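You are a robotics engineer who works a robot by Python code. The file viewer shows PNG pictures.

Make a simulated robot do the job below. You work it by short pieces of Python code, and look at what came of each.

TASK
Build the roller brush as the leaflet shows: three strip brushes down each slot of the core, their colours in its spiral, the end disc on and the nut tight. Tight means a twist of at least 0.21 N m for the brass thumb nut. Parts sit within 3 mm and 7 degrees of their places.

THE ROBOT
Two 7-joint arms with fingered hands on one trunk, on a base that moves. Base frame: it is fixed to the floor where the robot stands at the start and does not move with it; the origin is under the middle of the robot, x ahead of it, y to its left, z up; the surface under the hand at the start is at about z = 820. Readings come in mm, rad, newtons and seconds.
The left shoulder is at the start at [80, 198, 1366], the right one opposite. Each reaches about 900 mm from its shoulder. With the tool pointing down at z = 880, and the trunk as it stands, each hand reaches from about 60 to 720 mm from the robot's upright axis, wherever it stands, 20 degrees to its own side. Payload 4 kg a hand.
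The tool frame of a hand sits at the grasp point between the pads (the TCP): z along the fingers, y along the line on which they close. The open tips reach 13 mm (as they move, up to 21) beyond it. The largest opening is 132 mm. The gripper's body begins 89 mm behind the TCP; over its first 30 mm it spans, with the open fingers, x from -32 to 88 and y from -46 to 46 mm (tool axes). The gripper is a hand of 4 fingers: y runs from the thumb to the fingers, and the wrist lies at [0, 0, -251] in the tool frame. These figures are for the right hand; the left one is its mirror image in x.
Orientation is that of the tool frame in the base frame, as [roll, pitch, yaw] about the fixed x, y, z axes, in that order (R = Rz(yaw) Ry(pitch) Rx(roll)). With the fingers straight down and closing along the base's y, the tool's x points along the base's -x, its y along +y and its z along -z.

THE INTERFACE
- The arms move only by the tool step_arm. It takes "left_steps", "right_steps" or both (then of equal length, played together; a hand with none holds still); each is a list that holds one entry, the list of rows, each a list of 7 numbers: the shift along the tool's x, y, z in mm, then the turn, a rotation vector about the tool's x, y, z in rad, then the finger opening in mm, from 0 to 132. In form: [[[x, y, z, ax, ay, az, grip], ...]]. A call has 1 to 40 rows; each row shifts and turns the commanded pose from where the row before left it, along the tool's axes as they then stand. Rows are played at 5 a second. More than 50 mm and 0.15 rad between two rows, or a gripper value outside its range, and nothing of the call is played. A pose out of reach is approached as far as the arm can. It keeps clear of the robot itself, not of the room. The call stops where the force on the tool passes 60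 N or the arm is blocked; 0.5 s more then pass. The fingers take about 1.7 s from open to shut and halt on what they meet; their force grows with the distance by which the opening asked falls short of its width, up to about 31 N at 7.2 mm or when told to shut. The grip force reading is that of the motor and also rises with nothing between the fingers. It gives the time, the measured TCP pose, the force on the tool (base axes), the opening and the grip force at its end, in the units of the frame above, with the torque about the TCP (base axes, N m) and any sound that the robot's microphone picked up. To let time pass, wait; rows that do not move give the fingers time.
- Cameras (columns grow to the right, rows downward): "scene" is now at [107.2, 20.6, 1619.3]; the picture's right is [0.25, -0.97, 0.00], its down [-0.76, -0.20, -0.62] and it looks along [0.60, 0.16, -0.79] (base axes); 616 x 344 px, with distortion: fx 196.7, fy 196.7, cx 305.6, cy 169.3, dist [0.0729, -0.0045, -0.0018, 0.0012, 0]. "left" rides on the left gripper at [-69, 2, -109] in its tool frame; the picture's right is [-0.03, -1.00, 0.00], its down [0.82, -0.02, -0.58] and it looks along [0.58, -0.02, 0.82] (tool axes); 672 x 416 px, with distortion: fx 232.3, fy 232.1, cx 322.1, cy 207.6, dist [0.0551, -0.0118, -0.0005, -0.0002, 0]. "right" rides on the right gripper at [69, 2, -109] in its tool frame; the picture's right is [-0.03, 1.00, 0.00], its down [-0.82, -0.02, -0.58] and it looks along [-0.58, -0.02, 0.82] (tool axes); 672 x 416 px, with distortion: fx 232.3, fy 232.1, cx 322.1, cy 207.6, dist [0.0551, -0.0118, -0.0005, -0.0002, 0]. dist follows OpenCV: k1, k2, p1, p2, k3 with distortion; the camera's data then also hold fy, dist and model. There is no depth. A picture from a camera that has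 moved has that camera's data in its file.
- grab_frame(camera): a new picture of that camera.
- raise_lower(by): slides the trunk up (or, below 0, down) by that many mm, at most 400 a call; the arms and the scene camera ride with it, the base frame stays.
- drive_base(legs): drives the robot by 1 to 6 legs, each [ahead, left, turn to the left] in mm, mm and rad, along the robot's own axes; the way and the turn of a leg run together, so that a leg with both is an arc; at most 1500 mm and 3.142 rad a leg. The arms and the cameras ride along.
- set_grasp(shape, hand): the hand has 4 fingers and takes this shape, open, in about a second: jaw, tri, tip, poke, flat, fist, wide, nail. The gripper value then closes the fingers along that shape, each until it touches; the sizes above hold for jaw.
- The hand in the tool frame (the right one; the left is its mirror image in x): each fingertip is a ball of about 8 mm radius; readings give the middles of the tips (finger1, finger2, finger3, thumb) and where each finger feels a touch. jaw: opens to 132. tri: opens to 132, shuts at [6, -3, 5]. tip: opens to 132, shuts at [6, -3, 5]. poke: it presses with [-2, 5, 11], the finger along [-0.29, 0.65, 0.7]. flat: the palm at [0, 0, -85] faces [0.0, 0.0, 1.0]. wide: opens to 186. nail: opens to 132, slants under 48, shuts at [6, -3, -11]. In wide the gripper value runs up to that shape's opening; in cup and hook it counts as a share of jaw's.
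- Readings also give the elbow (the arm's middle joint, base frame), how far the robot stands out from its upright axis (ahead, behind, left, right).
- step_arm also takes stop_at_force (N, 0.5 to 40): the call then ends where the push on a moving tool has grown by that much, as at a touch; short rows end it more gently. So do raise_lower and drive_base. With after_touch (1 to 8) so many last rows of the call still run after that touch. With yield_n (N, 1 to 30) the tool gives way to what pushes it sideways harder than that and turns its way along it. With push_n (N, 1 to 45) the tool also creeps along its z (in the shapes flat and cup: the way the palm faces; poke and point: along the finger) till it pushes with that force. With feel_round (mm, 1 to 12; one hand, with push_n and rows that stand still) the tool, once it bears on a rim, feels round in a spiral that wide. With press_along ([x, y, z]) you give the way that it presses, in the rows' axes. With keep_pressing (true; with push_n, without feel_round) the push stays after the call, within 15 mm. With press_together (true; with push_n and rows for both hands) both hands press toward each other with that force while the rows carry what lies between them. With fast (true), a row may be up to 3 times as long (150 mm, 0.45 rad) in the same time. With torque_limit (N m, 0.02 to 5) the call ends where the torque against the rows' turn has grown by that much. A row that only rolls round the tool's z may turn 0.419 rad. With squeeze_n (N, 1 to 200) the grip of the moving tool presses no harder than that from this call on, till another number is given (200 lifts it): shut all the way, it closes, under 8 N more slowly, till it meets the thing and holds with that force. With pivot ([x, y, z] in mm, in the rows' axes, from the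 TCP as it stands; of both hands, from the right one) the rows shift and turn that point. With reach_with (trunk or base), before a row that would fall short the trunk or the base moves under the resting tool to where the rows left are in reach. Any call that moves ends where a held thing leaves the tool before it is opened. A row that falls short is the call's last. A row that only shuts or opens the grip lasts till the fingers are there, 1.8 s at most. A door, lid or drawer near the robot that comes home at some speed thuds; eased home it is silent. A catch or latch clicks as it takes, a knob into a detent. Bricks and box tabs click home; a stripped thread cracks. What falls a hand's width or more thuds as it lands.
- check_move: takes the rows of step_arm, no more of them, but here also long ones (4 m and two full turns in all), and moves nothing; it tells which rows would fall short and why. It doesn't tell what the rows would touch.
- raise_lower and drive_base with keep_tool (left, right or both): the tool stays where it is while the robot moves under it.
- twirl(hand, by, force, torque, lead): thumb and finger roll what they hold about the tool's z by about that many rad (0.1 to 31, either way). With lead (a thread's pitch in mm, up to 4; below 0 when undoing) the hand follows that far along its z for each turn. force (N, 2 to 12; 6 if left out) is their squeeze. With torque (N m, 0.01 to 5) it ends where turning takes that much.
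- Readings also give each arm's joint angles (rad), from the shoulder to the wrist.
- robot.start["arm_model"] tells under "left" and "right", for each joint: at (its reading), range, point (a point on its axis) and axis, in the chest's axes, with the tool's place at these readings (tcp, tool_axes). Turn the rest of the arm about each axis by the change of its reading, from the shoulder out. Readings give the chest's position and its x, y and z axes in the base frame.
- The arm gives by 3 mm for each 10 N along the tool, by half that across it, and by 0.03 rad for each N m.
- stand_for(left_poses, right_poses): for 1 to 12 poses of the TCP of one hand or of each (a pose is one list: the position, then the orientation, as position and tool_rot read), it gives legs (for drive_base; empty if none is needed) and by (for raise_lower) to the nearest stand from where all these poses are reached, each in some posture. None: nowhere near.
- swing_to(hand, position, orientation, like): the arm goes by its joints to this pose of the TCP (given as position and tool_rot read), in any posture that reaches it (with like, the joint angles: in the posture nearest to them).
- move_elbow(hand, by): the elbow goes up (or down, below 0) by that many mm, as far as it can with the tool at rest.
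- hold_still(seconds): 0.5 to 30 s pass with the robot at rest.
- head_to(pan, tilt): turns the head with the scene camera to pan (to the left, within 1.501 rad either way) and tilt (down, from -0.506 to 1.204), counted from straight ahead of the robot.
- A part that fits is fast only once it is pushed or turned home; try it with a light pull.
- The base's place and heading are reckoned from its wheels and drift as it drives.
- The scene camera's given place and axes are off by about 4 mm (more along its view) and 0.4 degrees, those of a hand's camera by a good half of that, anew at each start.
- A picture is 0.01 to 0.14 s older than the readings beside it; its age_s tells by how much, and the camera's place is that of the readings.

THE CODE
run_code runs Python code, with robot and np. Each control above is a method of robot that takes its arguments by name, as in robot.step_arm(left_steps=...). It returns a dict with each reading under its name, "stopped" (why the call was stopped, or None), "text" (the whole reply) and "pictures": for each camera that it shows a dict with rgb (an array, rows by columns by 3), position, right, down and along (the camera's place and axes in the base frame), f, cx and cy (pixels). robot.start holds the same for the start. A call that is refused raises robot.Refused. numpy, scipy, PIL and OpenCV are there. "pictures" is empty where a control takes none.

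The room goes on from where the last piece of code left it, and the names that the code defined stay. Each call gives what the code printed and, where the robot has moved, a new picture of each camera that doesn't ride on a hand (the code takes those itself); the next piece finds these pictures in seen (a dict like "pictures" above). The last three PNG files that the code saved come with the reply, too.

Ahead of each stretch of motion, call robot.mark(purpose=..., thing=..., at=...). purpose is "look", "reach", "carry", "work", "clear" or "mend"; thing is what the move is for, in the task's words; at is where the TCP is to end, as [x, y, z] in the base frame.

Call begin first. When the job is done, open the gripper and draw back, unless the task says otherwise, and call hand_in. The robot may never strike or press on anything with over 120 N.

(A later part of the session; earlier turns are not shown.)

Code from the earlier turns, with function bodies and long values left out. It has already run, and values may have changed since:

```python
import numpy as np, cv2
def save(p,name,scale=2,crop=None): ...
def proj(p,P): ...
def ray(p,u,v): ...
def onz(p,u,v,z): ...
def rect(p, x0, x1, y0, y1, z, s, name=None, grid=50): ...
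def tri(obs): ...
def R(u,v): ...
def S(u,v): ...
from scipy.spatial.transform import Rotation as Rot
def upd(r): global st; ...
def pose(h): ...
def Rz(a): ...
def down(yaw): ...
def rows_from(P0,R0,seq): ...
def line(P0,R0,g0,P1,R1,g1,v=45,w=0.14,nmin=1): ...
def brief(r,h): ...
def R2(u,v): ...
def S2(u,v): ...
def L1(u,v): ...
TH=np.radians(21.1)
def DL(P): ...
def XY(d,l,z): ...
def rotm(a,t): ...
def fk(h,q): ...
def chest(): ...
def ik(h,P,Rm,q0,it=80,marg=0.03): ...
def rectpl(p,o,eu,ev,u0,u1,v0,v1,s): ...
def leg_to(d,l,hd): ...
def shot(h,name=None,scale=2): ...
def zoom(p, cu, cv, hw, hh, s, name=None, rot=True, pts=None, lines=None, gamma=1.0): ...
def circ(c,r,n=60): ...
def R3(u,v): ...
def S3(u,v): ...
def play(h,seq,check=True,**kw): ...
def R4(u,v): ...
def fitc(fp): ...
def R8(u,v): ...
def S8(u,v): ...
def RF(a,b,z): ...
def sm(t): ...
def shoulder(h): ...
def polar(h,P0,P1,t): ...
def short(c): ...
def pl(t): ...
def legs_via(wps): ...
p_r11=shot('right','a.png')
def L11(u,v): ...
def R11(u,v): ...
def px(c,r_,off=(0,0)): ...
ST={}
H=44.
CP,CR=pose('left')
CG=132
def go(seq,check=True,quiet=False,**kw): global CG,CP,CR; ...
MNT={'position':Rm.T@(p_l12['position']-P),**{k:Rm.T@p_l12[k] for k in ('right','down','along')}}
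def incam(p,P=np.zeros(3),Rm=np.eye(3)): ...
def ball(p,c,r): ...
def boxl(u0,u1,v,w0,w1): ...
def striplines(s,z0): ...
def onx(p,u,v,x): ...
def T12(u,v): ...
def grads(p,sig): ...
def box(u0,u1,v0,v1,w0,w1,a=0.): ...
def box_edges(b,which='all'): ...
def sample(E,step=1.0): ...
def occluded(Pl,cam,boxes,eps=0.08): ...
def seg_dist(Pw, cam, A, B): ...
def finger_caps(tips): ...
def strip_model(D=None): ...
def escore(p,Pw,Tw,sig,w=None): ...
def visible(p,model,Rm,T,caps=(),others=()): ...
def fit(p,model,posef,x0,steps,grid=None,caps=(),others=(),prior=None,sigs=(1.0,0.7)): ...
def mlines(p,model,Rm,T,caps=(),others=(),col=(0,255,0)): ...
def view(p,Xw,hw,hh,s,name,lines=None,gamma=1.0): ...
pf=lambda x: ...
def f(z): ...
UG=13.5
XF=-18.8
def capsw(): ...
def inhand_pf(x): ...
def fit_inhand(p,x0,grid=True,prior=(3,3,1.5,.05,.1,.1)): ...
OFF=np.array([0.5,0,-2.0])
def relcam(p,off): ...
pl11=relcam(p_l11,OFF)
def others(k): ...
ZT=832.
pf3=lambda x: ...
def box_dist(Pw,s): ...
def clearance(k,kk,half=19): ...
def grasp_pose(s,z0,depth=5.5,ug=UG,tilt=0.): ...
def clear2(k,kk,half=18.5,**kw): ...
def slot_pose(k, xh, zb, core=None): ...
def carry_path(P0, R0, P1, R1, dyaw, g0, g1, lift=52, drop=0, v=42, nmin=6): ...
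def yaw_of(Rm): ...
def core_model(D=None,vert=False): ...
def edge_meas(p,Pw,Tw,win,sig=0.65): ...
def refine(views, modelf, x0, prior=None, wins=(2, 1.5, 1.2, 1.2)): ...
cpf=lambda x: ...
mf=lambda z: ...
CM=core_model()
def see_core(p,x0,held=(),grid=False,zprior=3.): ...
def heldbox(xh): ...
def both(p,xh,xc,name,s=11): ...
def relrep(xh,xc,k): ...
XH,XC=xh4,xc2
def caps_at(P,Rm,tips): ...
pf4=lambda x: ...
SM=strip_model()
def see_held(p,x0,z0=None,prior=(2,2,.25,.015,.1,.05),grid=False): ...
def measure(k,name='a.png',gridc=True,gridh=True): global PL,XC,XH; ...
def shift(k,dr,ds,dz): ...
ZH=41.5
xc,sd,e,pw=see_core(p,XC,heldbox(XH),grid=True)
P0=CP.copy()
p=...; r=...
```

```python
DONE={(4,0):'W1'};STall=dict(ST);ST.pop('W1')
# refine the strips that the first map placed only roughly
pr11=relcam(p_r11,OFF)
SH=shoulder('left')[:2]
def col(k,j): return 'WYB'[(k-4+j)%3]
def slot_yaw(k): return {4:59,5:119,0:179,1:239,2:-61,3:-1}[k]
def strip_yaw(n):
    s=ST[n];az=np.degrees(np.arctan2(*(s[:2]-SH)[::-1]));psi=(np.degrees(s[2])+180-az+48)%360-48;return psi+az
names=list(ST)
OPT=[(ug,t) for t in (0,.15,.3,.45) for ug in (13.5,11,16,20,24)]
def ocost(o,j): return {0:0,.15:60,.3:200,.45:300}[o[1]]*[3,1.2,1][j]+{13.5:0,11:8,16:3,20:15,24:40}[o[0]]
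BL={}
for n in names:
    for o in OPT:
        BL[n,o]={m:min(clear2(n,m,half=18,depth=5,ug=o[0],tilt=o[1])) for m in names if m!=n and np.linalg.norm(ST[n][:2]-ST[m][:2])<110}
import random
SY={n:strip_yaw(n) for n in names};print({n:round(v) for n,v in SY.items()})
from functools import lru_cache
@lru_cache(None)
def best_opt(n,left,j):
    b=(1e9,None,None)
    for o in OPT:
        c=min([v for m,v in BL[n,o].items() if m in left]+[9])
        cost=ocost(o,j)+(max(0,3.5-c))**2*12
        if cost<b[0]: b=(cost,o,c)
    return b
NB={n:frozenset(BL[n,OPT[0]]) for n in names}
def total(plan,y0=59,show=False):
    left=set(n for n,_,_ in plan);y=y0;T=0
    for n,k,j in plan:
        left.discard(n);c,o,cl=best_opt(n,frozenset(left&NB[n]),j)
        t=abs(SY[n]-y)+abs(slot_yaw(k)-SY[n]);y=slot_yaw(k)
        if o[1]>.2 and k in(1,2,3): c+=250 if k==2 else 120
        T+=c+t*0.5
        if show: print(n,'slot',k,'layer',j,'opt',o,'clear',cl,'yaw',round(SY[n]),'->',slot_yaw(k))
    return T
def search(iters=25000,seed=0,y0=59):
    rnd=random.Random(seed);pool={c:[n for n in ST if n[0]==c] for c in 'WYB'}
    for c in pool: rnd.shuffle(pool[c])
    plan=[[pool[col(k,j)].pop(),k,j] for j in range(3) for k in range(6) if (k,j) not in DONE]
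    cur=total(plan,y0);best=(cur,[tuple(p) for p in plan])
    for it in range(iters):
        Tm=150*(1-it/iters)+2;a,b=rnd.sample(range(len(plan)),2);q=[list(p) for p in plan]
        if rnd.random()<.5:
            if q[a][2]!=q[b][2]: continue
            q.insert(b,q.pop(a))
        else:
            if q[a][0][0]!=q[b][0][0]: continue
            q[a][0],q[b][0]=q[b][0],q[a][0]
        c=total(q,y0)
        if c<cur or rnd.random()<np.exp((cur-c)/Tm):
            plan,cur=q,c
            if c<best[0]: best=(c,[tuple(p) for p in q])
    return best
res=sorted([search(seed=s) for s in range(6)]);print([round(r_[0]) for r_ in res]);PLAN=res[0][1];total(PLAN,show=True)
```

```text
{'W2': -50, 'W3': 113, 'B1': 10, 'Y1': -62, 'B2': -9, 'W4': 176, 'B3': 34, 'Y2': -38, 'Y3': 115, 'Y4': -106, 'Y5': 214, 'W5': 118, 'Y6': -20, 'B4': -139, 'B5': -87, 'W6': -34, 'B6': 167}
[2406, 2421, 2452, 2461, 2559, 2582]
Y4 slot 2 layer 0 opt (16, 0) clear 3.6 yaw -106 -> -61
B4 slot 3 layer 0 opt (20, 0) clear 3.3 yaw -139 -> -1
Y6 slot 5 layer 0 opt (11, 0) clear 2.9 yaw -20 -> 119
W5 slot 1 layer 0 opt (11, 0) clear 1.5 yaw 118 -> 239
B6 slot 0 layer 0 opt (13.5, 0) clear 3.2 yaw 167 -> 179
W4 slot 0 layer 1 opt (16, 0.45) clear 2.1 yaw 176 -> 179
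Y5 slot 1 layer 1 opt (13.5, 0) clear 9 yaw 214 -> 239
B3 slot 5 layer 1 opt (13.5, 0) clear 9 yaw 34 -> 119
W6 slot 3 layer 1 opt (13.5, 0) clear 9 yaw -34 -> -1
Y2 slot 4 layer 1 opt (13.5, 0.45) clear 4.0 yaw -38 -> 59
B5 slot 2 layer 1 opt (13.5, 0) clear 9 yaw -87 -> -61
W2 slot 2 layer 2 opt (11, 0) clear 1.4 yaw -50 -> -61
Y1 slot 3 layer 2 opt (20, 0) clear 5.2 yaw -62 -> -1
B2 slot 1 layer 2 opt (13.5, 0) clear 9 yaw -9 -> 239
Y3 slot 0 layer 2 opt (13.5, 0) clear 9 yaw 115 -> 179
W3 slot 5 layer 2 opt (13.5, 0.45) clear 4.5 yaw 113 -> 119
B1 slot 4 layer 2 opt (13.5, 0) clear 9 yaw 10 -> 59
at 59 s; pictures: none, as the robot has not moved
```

```python
CORE=np.array([789.3,478.8,-0.014,980.2]);ZC0=848.
def grasp_pose(s,z0,depth=5.2,ug=UG,tilt=0.):
    u=np.array([np.cos(s[2]),np.sin(s[2])]);Rg=down(s[2]+np.pi)@rotm([0,1,0],tilt)
    return np.array([*(s[:2]+u*ug),z0+H-depth])-Rg@np.array([XF,0.9,5]),Rg
def hand_spheres(half):
    S=[]
    for x_ in(-18.8,18):
        for sg in(-1,1):
            t=np.array([x_,sg*half,4.5]);j=t+[0,sg*17,-16.5];j2=np.array([x_,sg*(44+.3*half),-45]);j3=np.array([x_,sg*35,-95])
            S+=[[*t,7.5],[*(t+j)/2,8.5],[*j,10.5],[*(j+j2)/2,11.5],[*j2,13],[*(j2+j3)/2,14]]
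    S+=[[x_,y_,-110,24] for x_ in(-12,12) for y_ in(-24,0,24)]+[[-48,0,-112,22],[-68,0,-112,22],[0,0,-170,50],[0,0,-240,60]]
    return np.array(S)
LE=DL(onz(pl11,*L11(760,309)[1:],829));print('leaflet plate corner',LE)
def cyl_d(X,c,r_,top): 
    a=np.hypot(X[:,0]-c[0],X[:,1]-c[1])-r_;b=X[:,2]-top
    return np.where((a>0)&(b>0),np.hypot(a,b),np.maximum(a,b))
def env_d(X,skip=()):
    d=np.minimum(cyl_d(X,CORE,23.5,CORE[3]),cyl_d(X,CORE,4.5,CORE[3]+24));d=np.minimum(d,cyl_d(X,CORE,66,ZC0))
    for (k,j) in DONE:
        a=CORE[2]+k*np.pi/3;Q=(X-[CORE[0],CORE[1],ZC0+44*j])@Rz(a)
        d=np.minimum(d,np.linalg.norm(np.maximum(0,np.maximum(np.array([22,-7,0])-Q,Q-np.array([58,7,44]))),axis=-1))
    for n,s in ST.items():
        if n not in skip: d=np.minimum(d,box_dist(X,s))
    Q=X@Rz(TH);d=np.minimum(d,np.linalg.norm(np.maximum(0,np.maximum(np.array([535,-430,800])-Q,Q-np.array([750,LE[1]+5,1100]))),axis=-1))
    return d
def clear_of(P,Rm,half,xh=None,skip=()):
    S=hand_spheres(half)
    if xh is not None:
        Rs,Ts=inhand_pf(xh);c=np.array([[u,v,w] for u in(1,12,26,40) for v in(-6,6) for w in(0,22)],float);S=np.vstack([S,np.c_[c@Rs.T+Ts,np.full(len(c),1.)]])
    return (env_d(P+S[:,:3]@Rm.T,skip)-S[:,3]).min()
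def bez(Cs,t):
    Cs=[np.array(c,float) for c in Cs]
    while len(Cs)>1: Cs=[a+(b-a)*t for a,b in zip(Cs[:-1],Cs[1:])]
    return Cs[0]
def transit(P1,R1,dyaw,g1,d0,d1,half,xh=None,skip=(),margin=12,v=44,verbose=True):
    # quartic Bezier: leaves along d0, arrives against d1; the turn runs through the middle part
    P0,R0,g0=CP,CR,CG;Rr=Rot.from_matrix((Rz(dyaw)@R0).T@R1).as_rotvec();best=None;T=np.linspace(0,1,81)
    c0=clear_of(P0,R0,half,xh,skip);c1=clear_of(P1,R1,half,xh,skip)
    cands=[]
    for h0 in (50,100,150,220):
      for h1 in (25,60,110):
        for hm in (0,60,130):
          for (ta,tb) in ((.08,.95),(.22,.92),(.35,.92),(.15,.7)):
            A=P0+np.array(d0)*h0;B=P1+np.array(d1)*h1;M=(A+B)/2+[0,0,hm]
            Ps=np.array([bez([P0,A,M,B,P1],t) for t in T]);f=sm(np.clip((T-ta)/(tb-ta),0,1))
            ds=np.linalg.norm(np.diff(Ps,axis=0),axis=1);s_=np.r_[0,np.cumsum(ds)];mid=(s_[1:]+s_[:-1])/2
            vl=np.minimum(v,np.minimum(np.sqrt(8**2+22*mid),np.sqrt(6**2+18*(s_[-1]-mid))))
            tt=np.r_[0,np.cumsum(np.maximum(ds/vl,np.diff(f)*np.hypot(dyaw,np.linalg.norm(Rr))/0.138))]
            cands.append((tt[-1]+s_[-1]/100,Ps,f,tt,s_,(h0,h1,hm,ta,tb)))
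    cands.sort(key=lambda c:c[0]);why=None
    for cost,Ps,f,tt,s_,par in cands:
        if tt[-1]>39.5: continue
        rot=lambda ff:Rz(dyaw*ff)@R0@Rot.from_rotvec(Rr*ff).as_matrix()
        ok=True
        for i in list(range(2,80,3)):
            need=min(margin,c0-0.7+0.12*max(0,s_[i]-15),c1-0.7+0.12*max(0,s_[-1]-s_[i]-5))
            if clear_of(Ps[i],rot(f[i]),half,xh,skip)<need: ok=False;break
        if not ok: continue
        n=int(np.ceil(tt[-1]));u=np.interp(np.arange(1,n+1)/n*tt[-1],tt,T)
        seq=[(np.array([np.interp(t,T,Ps[:,i]) for i in range(3)]),rot(np.interp(t,T,f)),g0+(g1-g0)*min(1,max(0,t*2-.4))) for t in u]
        seq[-1]=(np.array(P1,float),R1,g1)
        c=robot.check_move(left_steps=[rows_from(P0,R0,seq)])
        if short(c):
            why=c['text'];nf=locals().get('nf',0)+1
            if nf>12: break
            continue
        if verbose: print('path',par,'rows',n,'len',round(s_[-1]),'top',Ps[:,2].max().round())
        return seq
    raise RuntimeError('no path: '+str(why))
CYAW=np.radians(59)
def unwrap_to(a,ref): return a+2*np.pi*np.round((ref-a)/(2*np.pi))
for n,yw in [('Y4',-106),('B4',-139),('B4',221),('B5',-87),('W6',-34),('Y5',214),('Y6',-20)]:
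    Pg,Rg=grasp_pose(ST[n],ZT);dy=np.radians(yw)-CYAW
    sq=[(CP+[0,0,40],CR,24),(Pg+[0,0,70],Rz(dy/2)@CR,24),(Pg+[0,0,40],Rg,24),(Pg,Rg,24)]
    print(n,yw,robot.check_move(left_steps=[rows_from(CP,CR,sq)])['text'].split('\n')[0])
```

```text
leaflet plate corner [753.36231764  13.98370346 829.        ]
Y4 -106 every row is in reach
B4 -139 every row is in reach
B4 221 every row is in reach
B5 -87 every row is in reach
W6 -34 every row is in reach
Y5 214 every row is in reach
Y6 -20 every row is in reach
at 59 s; pictures: scene
```

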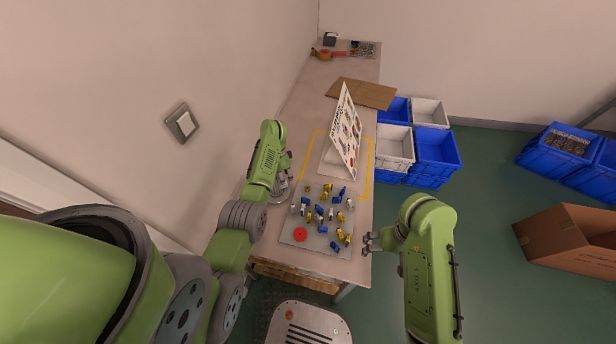

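```python
def outward(k): a=CORE[2]+k*np.pi/3;return np.array([np.cos(a),np.sin(a),0])
HOV=26
def reach(n,ug=13.5,tilt=0.,kfrom=None,yaw=None,op=25,right=None):
    global CYAW,CUR
    CUR=dict(n=n,ug=ug,tilt=tilt)
    Pg,Rg=grasp_pose(ST[n],ZT,ug=ug,tilt=tilt);y1=unwrap_to(yaw_of(Rg),np.radians(SY[n] if yaw is None else yaw));y0=unwrap_to(yaw_of(CR),CYAW)
    d0=np.array([0,0,1.]) if kfrom is None else (outward(kfrom)*0.7+[0,0,.7])
    seq=transit(Pg+[0,0,HOV],Rg,y1-y0,op,d0,[0,0,1],18)
    robot.mark(purpose='reach',thing={'W':'white','Y':'yellow','B':'blue'}[n[0]]+' strip brush',at=list(map(float,Pg)))
    kw={}
    if right is not None:
        Pr,Rr=pose('right');ts=sm(np.arange(1,len(seq)+1)/len(seq))
        kw['right_steps']=[rows_from(Pr,Rr,[(polar('right',Pr,right,t),Rr,107) for t in ts])]
        c=robot.check_move(**kw);assert not short(c),c['text']
    r=go(seq,**kw);CYAW=y1
    return r
def avgshot(n=3):
    p=shot('left');fr=[p['rgb'].astype(float)]+[shot('left')['rgb'].astype(float) for _ in range(n-1)]
    p['rgb']=np.round(np.mean(fr,0)).astype(np.uint8);return p
def see_strip(n,name='a.png',wide=3,also=True,zoomv=(110,75,6)):
    global ZS
    p=avgshot();pw=incam(p,CP,CR);caps=capsw();g=np.arange(-wide,wide+.1,1)
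    x,sc=fit(pw,SM,pf3,ST[n],[.5,.5,.02],grid=[g,g,[-.08,0,.08] if wide>2 else [0]],others=others(n),sigs=(0.9,))
    x,sd,e=refine([(pw,pf4,(),others(n))],lambda z:SM,[*x,ZT],prior=np.array([3,3,.1,.5]),wins=(1.2,1.2))
    print(n,'moved',(x[:3]-ST[n]).round(2),'z',x[3].round(1),'score',round(sc,1),'rms',round(e,2));ST[n]=x[:3];ZS=x[3]
    L=[]
    for m in ST:
        if m!=n and also and np.linalg.norm(ST[m][:2]-ST[n][:2])<115:
            vis=visible(pw,SM,*pf3(ST[m]),caps,others(m))
            if vis.sum()>70:
                g=np.arange(-3,3.1,1);xm,sc=fit(pw,SM,pf3,ST[m],[.5,.5,.02],grid=[g,g,[-.07,0,.07]],caps=caps,others=others(m),sigs=(0.9,))
                ok=sc>4.6 and np.linalg.norm(xm[:2]-ST[m][:2])<5.5 and abs(xm[2]-ST[m][2])<.2;print('  ',m,(xm-ST[m]).round(2),round(sc,1),vis.sum(),ok)
                if ok: ST[m]=xm
        L+=mlines(pw,SM,*pf3(ST[m]),caps=caps,others=others(m),col=(255,0,0) if m==n else (0,255,0))
    if name: view(pw,[*(ST[n][:2]+20*np.array([np.cos(ST[n][2]),np.sin(ST[n][2])])),865],*zoomv,name,lines=L)
    print('clear',{m:clear2(n,m,half=18,depth=5.2,ug=CUR['ug'],tilt=CUR['tilt']) for m in ST if m!=n and min(clear2(n,m,half=18,depth=5.2,ug=CUR['ug'],tilt=CUR['tilt']))<8})
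r=reach('Y4',ug=16,kfrom=4,right=RF(300,-370,985))
see_strip('Y4',zoomv=(160,100,4.2))
```

```text
path (50, 25, 0, 0.08, 0.95) rows 23 len 201 top 942.0
Traceback (most recent call last):
  File "code49", line 38, in <module>
    r=reach('Y4',ug=16,kfrom=4,right=RF(300,-370,985))
  File "code49", line 15, in reach
    c=robot.check_move(**kw);assert not short(c),c['text']
                                    ^^^^^^^^^^^^
AssertionError: right hand would fall short: row 8, 9, 10, 11, 12, 13, 14, 15, 16, 17, 18, 19, 20, 21, 22, 23 (row 8: the arm would meet the robot's body; short by 6.0 mm and 0.0 rad; the last pose is in reach with the trunk moved by 50.0 mm; with reach_with the robot looks for a place from which the rows are in reach)
right fingertips at the last pose, as now bent (base frame): [[148.0, 502.0, 980.0], [161.0, 469.0, 980.0], [46.0, 423.0, 980.0], [33.0, 457.0, 980.0]]
at 59 s; pictures: scene
```

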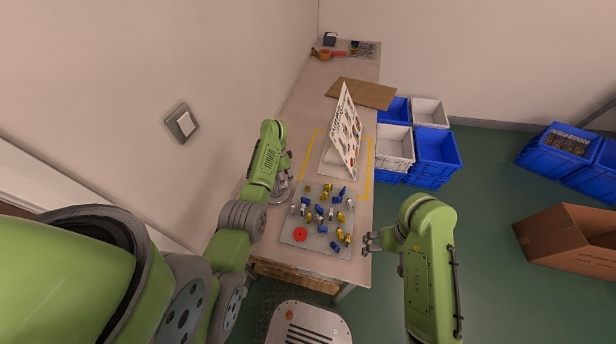

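```python
_polar=polar
def polar(h,P0,P1,t):
    P=_polar(h,P0,P1,t);S_=shoulder(h);v=P-S_;v[2]=0;r=np.linalg.norm(v);r0=np.linalg.norm((P0-S_)[:2]);r1=np.linalg.norm((P1-S_)[:2])
    return P+v/r*(r0+(r1-r0)*(1-(1-t)**3)-r)
r=reach('Y4',ug=16,kfrom=4,right=RF(400,-370,985))
see_strip('Y4',zoomv=(160,100,4.2))
```

```text
path (50, 25, 0, 0.08, 0.95) rows 23 len 201 top 942.0
t 64.2 cmd [591.  395.6 901.8] err [ 0.3 -1.1  1.2] [ 2. -1.  4.] F [-0.2, 0.7, 0.6] T [0.01, -0.01, -0.01] w 25.1 gf 0.0 q7 -2.567
["right joints allow a turn about the tool's z of: [3.142, -3.142]"]
Y4 moved [ 1.9  -1.73  0.05] z 833.2 score 3.5 rms 0.36
   B2 [ 2.16 -5.21 -0.  ] 5.2 131 False
   Y5 [ 2.25 -6.08  0.07] 4.8 214 False
   Y6 [ 2.72 -5.14 -0.05] 5.7 193 False
   B4 [ 0.44 -4.02  0.02] 4.7 169 True
   W6 [ 3.66 -2.07  0.12] 3.3 171 False
clear {'B4': [3.6, 33.6]}
at 64 s; pictures: scene, a.png
```

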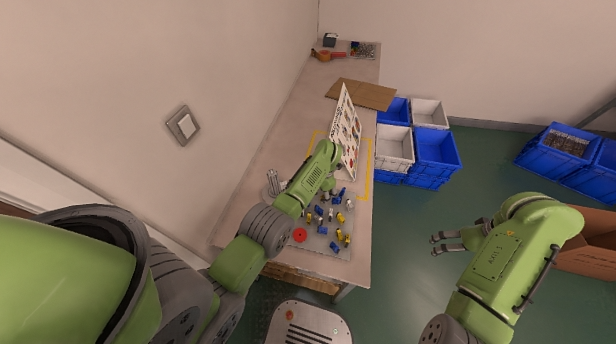

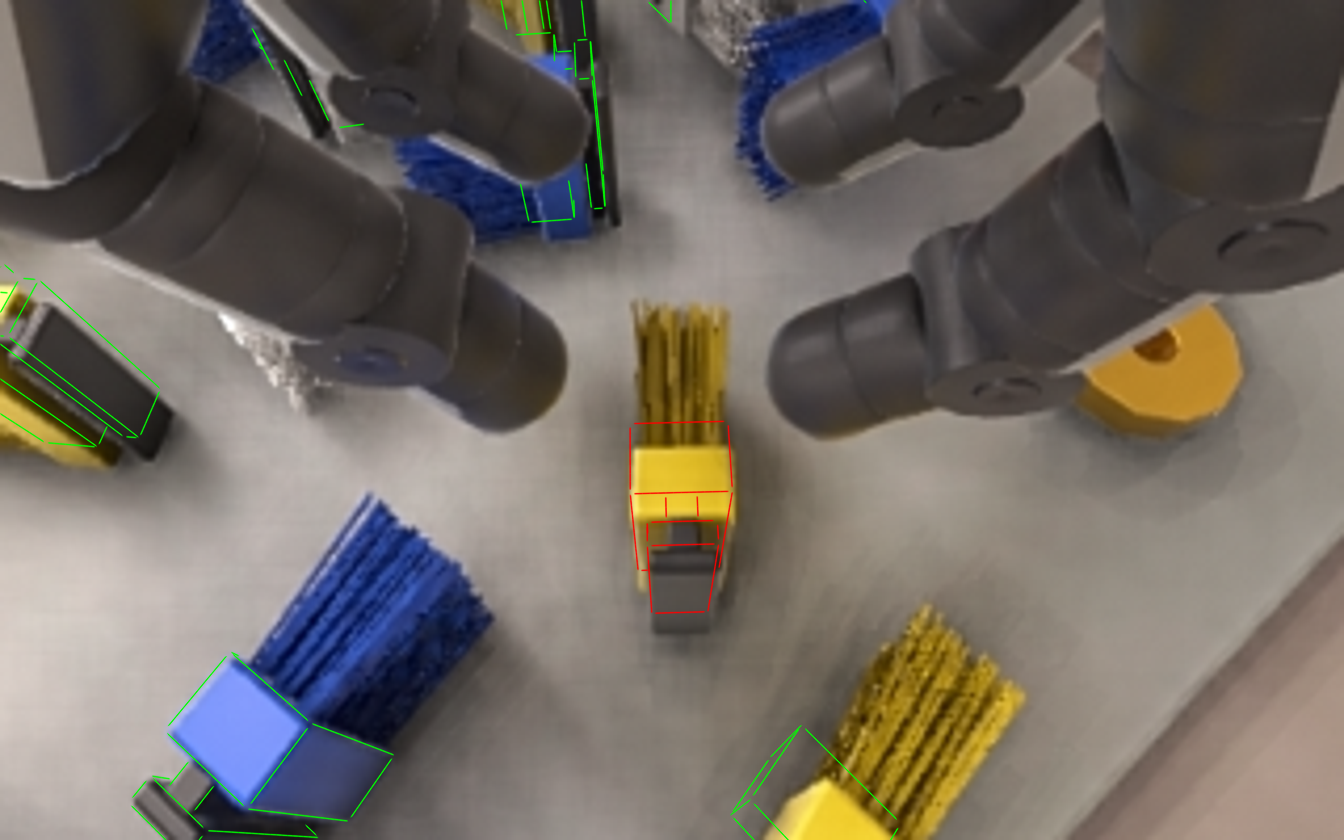

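```python
dl=np.array([2.5,0.9,0])
MNT['position']=MNT['position']+np.array([2.5,-0.9,0])
for n in ST:
    ST[n]=STall[n].copy();ST[n][:2]-=(Rz(np.radians(112))@dl)[:2]
CORE[:2]-=(Rz(np.radians(59))@dl)[:2]
XF=-18.0
def grasp_pose(s,z0,depth=5.2,ug=UG,tilt=0.):
    u=np.array([np.cos(s[2]),np.sin(s[2])]);Rg=down(s[2]+np.pi)@rotm([0,1,0],tilt)
    return np.array([*(s[:2]+u*ug),z0+H-depth])-Rg@np.array([XF,0.1,5]),Rg
see_strip('Y4',zoomv=(160,100,4.2))
```

```text
Y4 moved [-0.69 -0.58  0.04] z 832.3 score 4.3 rms 0.33
   B2 [ 0.2  -0.58 -0.  ] 5.2 142 True
   Y5 [ 0.26 -1.42  0.07] 4.7 211 True
   Y6 [ 0.75 -0.51 -0.05] 5.7 194 True
   B4 [-1.52  0.61  0.02] 4.7 168 True
   W6 [-0.38 -0.79  0.02] 4.4 137 False
clear {'B4': [1.7, 29.9]}
at 64 s; pictures: a.png
```

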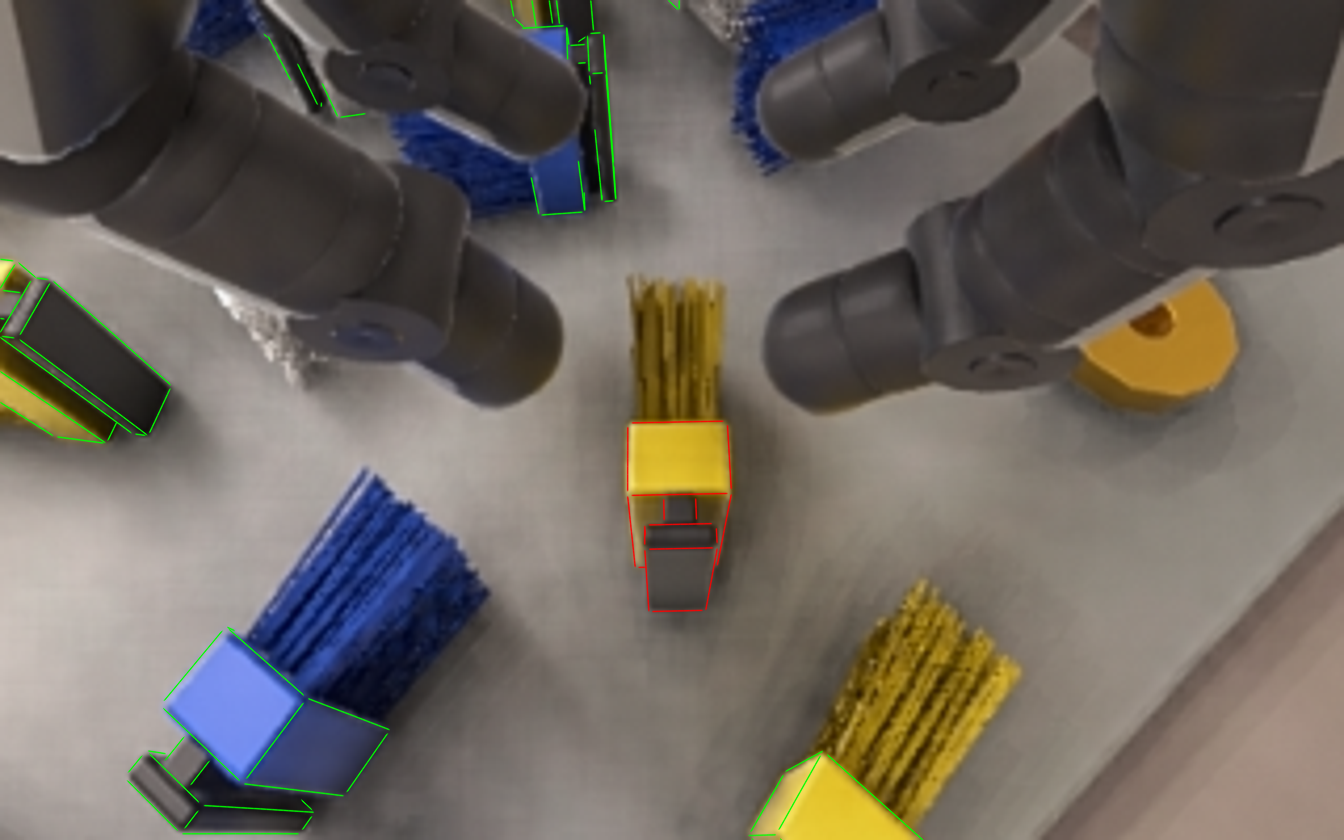

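```python
CUR['ug']=18.5
Pg,Rg=grasp_pose(ST['Y4'],ZT,ug=CUR['ug'])
r=go([(Pg+[0,0,19],Rg,21.5),(Pg+[0,0,16],Rg,21.5)],check=False);print(r['left_fingertips'])
tp=np.array(r['left_fingertips'])
if min(abs(tp[0,1]),abs(tp[3,1]))>16.8:
    r=go([(Pg+[0,0,z_],Rg,21.5) for z_ in (10,4,0)],check=False);print(r['left_fingertips'],r.get('left_touch'))
    see_strip('Y4',wide=1,also=False)
```

```text
t 65.1 cmd [591.8 394.9 891.8] err [-0.8  0.4 -0.5] [ 2. -2. -4.] F [0.2, 0.1, 0.3] T [0.03, -0.02, 0.02] w 19.0 gf 0.2 q7 -2.52
[[-17.6, 17.3, 5.3], [18.3, 16.8, 4.9], [17.7, -16.6, 5.3], [-17.2, -18.1, 4.7]]
t 66.0 cmd [591.8 394.9 875.8] err [-1.3  0.5 -1.1] [ 2. -2. -4.] F [-0.8, 0.1, 0.2] T [-0.03, -0.03, 0.0] w 21.7 gf 0.1 q7 -2.498
[[-18.0, 17.9, 4.4], [18.5, 18.7, 5.2], [18.1, -17.7, 4.8], [-18.1, -19.2, 4.6]] None
Y4 moved [ 0.41 -1.01  0.  ] z 832.0 score 4.4 rms 0.33
clear {'B4': [3.0, 31.3]}
at 66 s; pictures: scene, a.png
```

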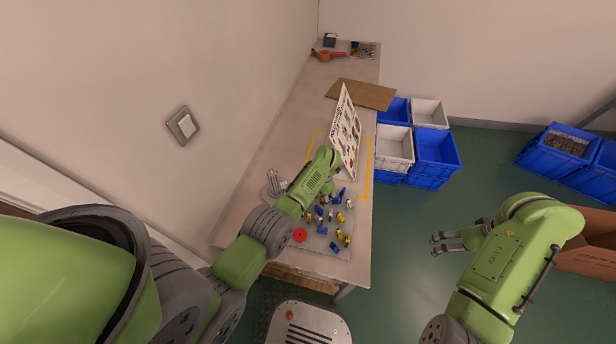

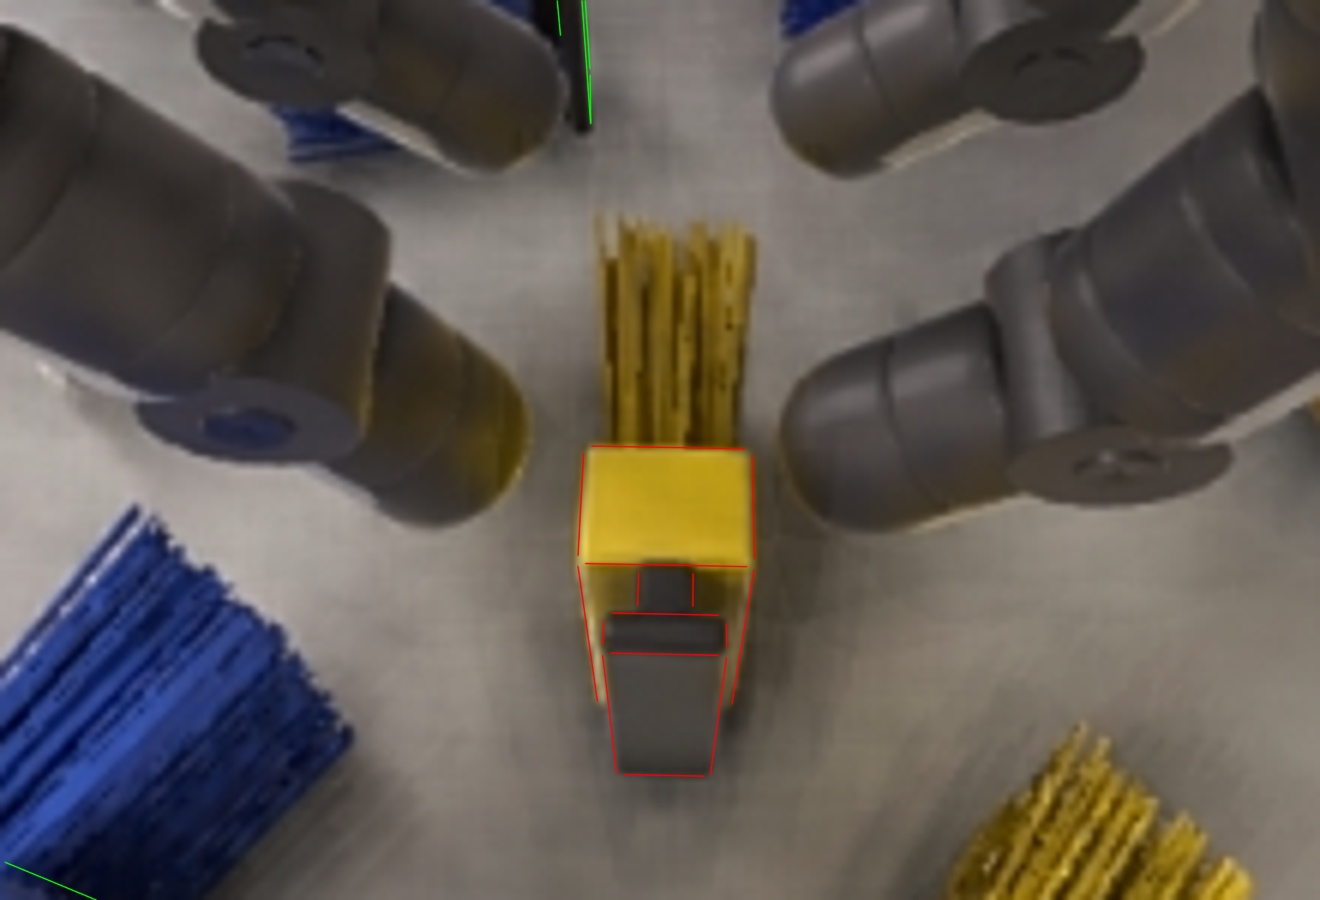

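```python
def grasp_pose(s,z0,depth=5.2,ug=UG,tilt=0.):
    u=np.array([np.cos(s[2]),np.sin(s[2])]);Rg=down(s[2]+np.pi)@rotm([0,1,0],tilt)
    return np.array([*(s[:2]+u*ug),z0+H-depth])-Rg@np.array([XF,-0.3,5]),Rg
def to_inhand(s,z0):
    Rs=CR.T@Rz(s[2]);return np.r_[CR.T@(np.array([s[0],s[1],z0])-CP),Rot.from_matrix(np.diag([1.,-1,-1])@Rs).as_rotvec()]
def pinch(name='a.png',press=0.9):
    global XH,ZH
    n=CUR['n'];Pg,Rg=grasp_pose(ST[n],ZS,ug=CUR['ug'],tilt=CUR['tilt'])
    if Rot.from_matrix(CR.T@Rg).magnitude()<0.015: Rg=CR
    r=go([(Pg,Rg,CG),(Pg,Rg,0),(Pg-[0,0,press],Rg,0)],check=False,squeeze_n=16);print(r['left_fingertips'],r.get('left_touch'))
    x0=to_inhand(ST[n],ZS);x0[2]-=0.3;ZH=x0[2];p=avgshot()
    XH,sd,e,pt=see_held(p,x0,grid=True);print('expected',x0.round(3).tolist(),'held',XH.round(3).tolist(),round(e,2))
    if name: view(pt,XH[:3]+[6,0,-28],50,40,10,name,lines=mlines(pt,SM,*inhand_pf(XH),col=(255,0,0)))
    CUR['s']=ST.pop(n)
pinch()
```

```text
t 67.5 cmd [592.5 393.8 874.9] err [-0.8 -0.8 -1.2] [ 1. -2. -4.] F [0.3, -0.6, -0.1] T [0.03, -0.01, 0.01] w 8.0 gf 16.3 q7 -2.496
[[-17.0, 11.6, 3.4], [17.6, 6.4, 4.2], [18.4, -5.2, 4.1], [-18.4, -12.9, 4.5]] [[-17.6, 6.4, 4.1], None, None, [-18.5, -8.1, 5.0]]
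expected [-36.501, -0.144, 42.6, 0.0, 0.0, 0.004] held [-36.533, 0.616, 42.559, -0.033, 0.015, 0.014] 0.33
at 67 s; pictures: scene, a.png
```

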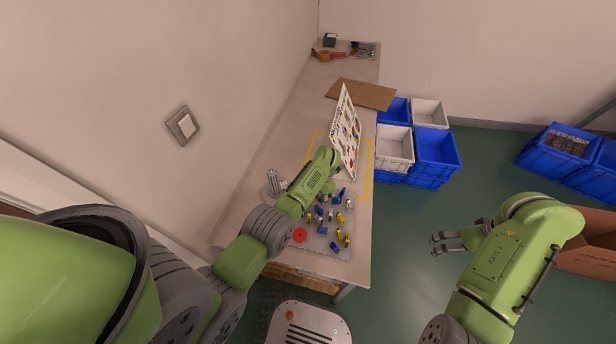

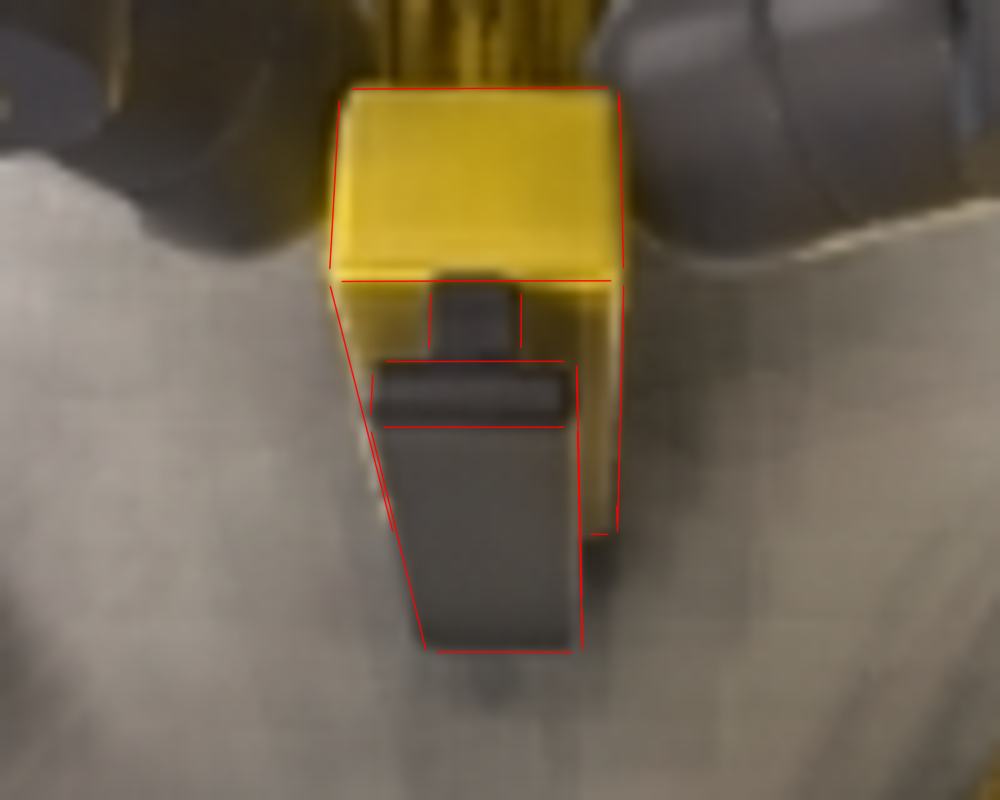

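```python
def thing(): return {'W':'white','Y':'yellow','B':'blue'}[CUR['n'][0]]+' strip brush'
def carry(k,j,hgt=8.,name='a.png'):
    global CYAW,XC
    assert col(k,j)==CUR['n'][0] and (k,j) not in DONE and (j==0 or (k,j-1) in DONE)
    CUR.update(k=k,j=j);P1,R1=slot_pose(k,XH,CORE[3]+hgt);y1=unwrap_to(yaw_of(R1),np.radians(slot_yaw(k)));y0=unwrap_to(yaw_of(CR),CYAW)
    P0=CP.copy();R0=CR.copy();lift=[(P0+[0,0,z_],R0,0) for z_ in (3,11,26,48)]
    globals()['CP']=lift[-1][0]
    try: seq=transit(P1,R1,y1-y0,0,[0,0,1],[0,0,1],13,xh=XH,margin=9)
    finally: globals()['CP']=P0
    robot.mark(purpose='carry',thing=thing(),at=[float(P1[0]),float(P1[1]),float(P1[2]-hgt)])
    r=go(lift+seq+[seq[-1]]);CYAW=y1;XC=CORE.copy()
    return measure(k,name)
def both(p,xh,xc,name,s=9):
    pw=incam(p,CP,CR);hb=heldbox(xh)
    view(pw,CP+CR@(xh[:3]+[-4,0,-6]),44,50,s,name,lines=mlines(pw,CM,*cpf(xc),others=hb)+mlines(pw,SM,*hb[0][1:],others=[(CM[0],*cpf(xc))],col=(255,0,0)))
carry(2,0)
```

```text
path (50, 25, 0, 0.08, 0.95) rows 10 len 259 top 1038.0
t 71.5 cmd [ 764.4  522.6 1031.3] err [-2.2 -0.5 -1. ] [-8. -2. -2.] F [-0.2, -0.1, 0.5] T [0.0, 0.01, -0.01] w 7.7 gf 16.0 q7 -2.705
held [-36.357, -0.46, 43.361, -0.017, 0.016, 0.002] 0.37
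core [790.341, 477.062, -0.012, 978.583] 0.29
head bottom vs slot: radial 0.21 side 2.85 height 8.85 | roll 0.017 pitch 0.001 yaw -0.013
at 71 s; pictures: scene, a.png
```

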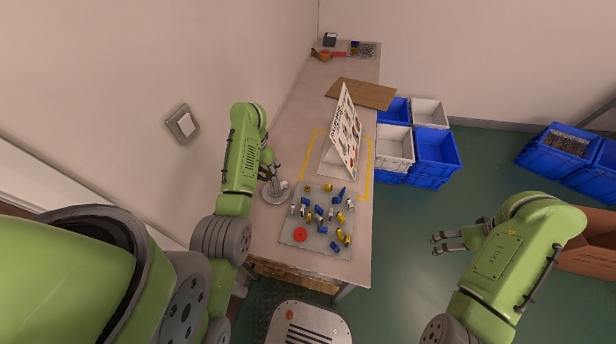

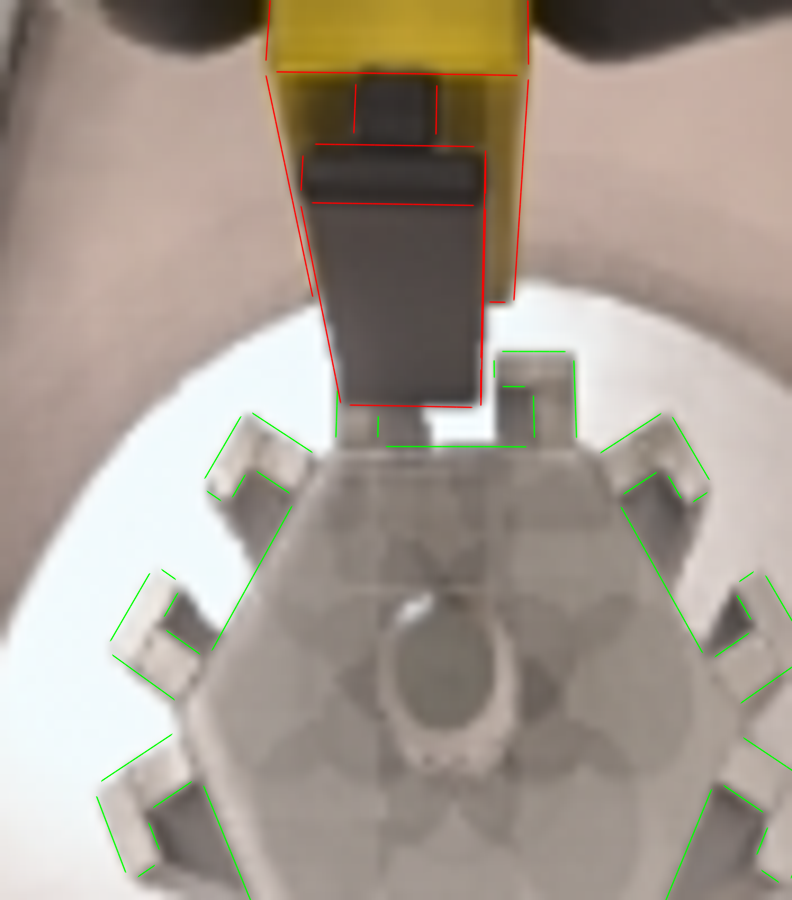

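```python
_see_held=see_held
def see_held(p,x0,z0=None,prior=(2,2,.03,.015,.1,.05),grid=False): return _see_held(p,x0,z0,prior,grid)
def approach(h=3.0,name=None):
    k=CUR['k'];P1,R1=slot_pose(k,XH,XC[3]+h,XC)
    if Rot.from_matrix(CR.T@R1).magnitude()<0.012: 
        Rs,Ts=inhand_pf(XH);P1=P1+R1@Ts-CR@Ts;R1=CR
    seq=line(CP,CR,0,P1,R1,0,v=4,w=.025);go(seq+[seq[-1]],check=False)
    return measure(k,name)
def enter(d,name='a.png'):
    k=CUR['k'];robot.mark(purpose='work',thing=thing(),at=[float(CP[0]),float(CP[1]),float(release_z())])
    P0=CP+shift(k,-d[0],-d[1],0);h=d[2]
    zs=[min(0.8,max(h-1.5,0))];zs+=list(np.arange(zs[0]+1,h+2,1.0));zs+=[zs[-1]+1.5,zs[-1]+3.5]
    r=go([(P0+[0,0,-z_],CR,0) for z_ in zs],check=False,stop_at_force=3)
    xh0=XH.copy();d,rv=measure(k,name,gridh=False)
    return r,d,XH-xh0
def release_z():
    j=CUR['j'];k=CUR['k'];Ts=CR@XH[:3];zfin=ZC0+44*j-Ts[2]   # TCP height with the strip home
    pin=(CR@np.array([XF,0,5]))[2]
    z=max(zfin+(13 if any(((k+s)%6,j) in DONE for s in(-1,1)) else 4),922)
    if CUR['tilt']>0.2: z=max(z,CORE[3]+2-pin)
    return z
measure(2,None)
d,rv=approach()
if max(abs(d[0]),abs(d[1]))>0.7: d,rv=approach(2.2)
print(enter(d)[1:])
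```

```text
held [-36.512, -0.471, 42.618, -0.017, 0.014, -0.003] 0.37
core [790.341, 477.06, -0.012, 978.582] 0.29
head bottom vs slot: radial 0.05 side 2.84 height 9.60 | roll 0.016 pitch -0.001 yaw -0.019
t 72.1 cmd [ 765.6  523.3 1024.7] err [-0.9 -1.7 -2.3] [ 0.  2. -4.] F [-0.1, 0.8, 0.7] T [0.02, 0.0, 0.01] w 7.7 gf 16.2 q7 -2.672
held [-36.429, -0.599, 42.619, -0.016, 0.011, -0.016] 0.39
core [790.256, 476.86, -0.01, 979.734] 0.31
head bottom vs slot: radial 0.21 side -0.08 height 1.85 | roll 0.001 pitch -0.002 yaw -0.015
t 73.7 cmd [ 765.7  523.1 1017.8] err [-0.7 -0.2 -1.8] [ 0.  2. -4.] F [0.2, 0.7, 0.2] T [0.04, -0.01, 0.01] w 7.7 gf 16.1 q7 -2.656
held [-35.585, -0.568, 42.607, -0.016, -0.009, -0.014] 0.36
core [790.464, 477.157, -0.009, 980.092] 0.29
head bottom vs slot: radial 0.69 side 0.28 height -5.33 | roll 0.001 pitch -0.023 yaw -0.015
(array([ 0.68767212,  0.2754133 , -5.33424984]), array([ 0.84400839,  0.03132535, -0.01208743, -0.00085305, -0.02072308,
        0.00142347]))
at 74 s; pictures: scene, a.png
```

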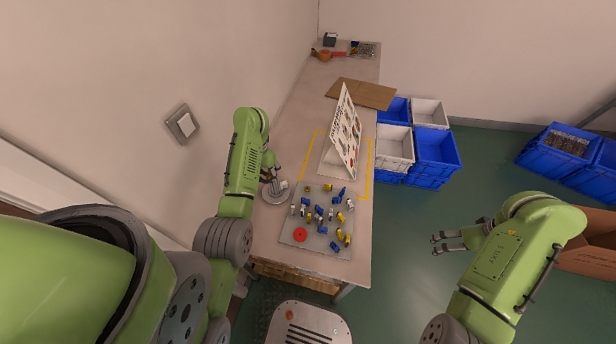

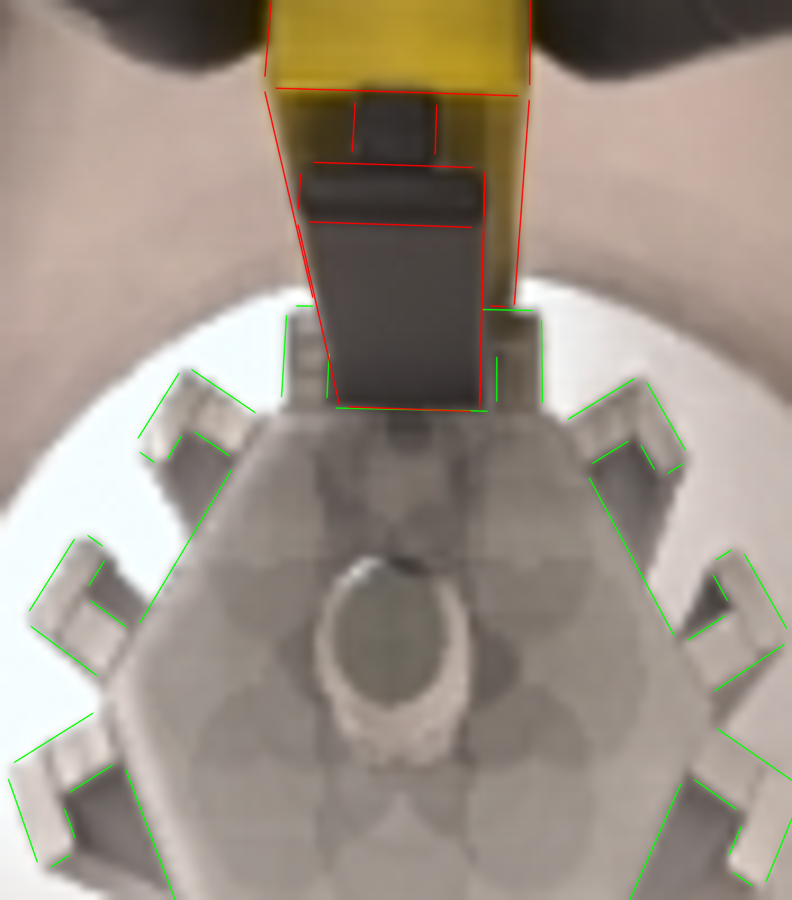

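```python
def slide():
    z1=release_z();P0=CP.copy();n=int(np.ceil((P0[2]-z1)/5))
    r=go([(P0+[0,0,(z1-P0[2])*i/n],CR,0) for i in range(1,n+1)],stop_at_force=6)
    assert r['stopped'] is None
    robot.mark(purpose='clear',thing=thing(),at=[float(CP[0]),float(CP[1]),float(CP[2]+40)])
    r=go([(CP,CR,21.5)],check=False,quiet=True);DONE[CUR['k'],CUR['j']]=CUR['n'];print('released',CUR['n'],r['left_gripper_width'],r['left_ft_force'])
slide()
r=reach('B4',ug=20,kfrom=2,op=21.5)
see_strip('B4',zoomv=(160,100,4.2))
```

```text
t 78.1 cmd [765.7 523.1 922. ] err [-1.3  0.4 -1.9] [ 0.  2. -4.] F [-0.5, 0.0, 0.4] T [-0.01, -0.01, -0.01] w 8.2 gf 15.5 q7 -2.452
released Y4 20.5 [0.7, 0.0, -0.7]
path (100, 25, 0, 0.08, 0.95) rows 13 len 315 top 961.0
t 83.6 cmd [548.  374.2 901.8] err [-1.1 -2.1 -0.7] [-0.  1.  2.] F [0.1, 0.4, 0.6] T [0.02, 0.0, 0.0] w 21.0 gf 0.0 q7 -3.03
B4 moved [-0.04  1.24 -0.01] z 831.2 score 4.1 rms 0.36
   Y5 [-0.5   2.33 -0.08] 4.5 81 False
   Y6 [-0.38  1.72  0.02] 5.6 159 True
   B5 [-1.74  0.41 -0.01] 4.6 167 False
   W6 [-0.7   0.85  0.02] 4.1 203 False
clear {'W5': [19.6, 2.2], 'B5': [3.7, 39.2]}
at 84 s; pictures: scene, a.png
```

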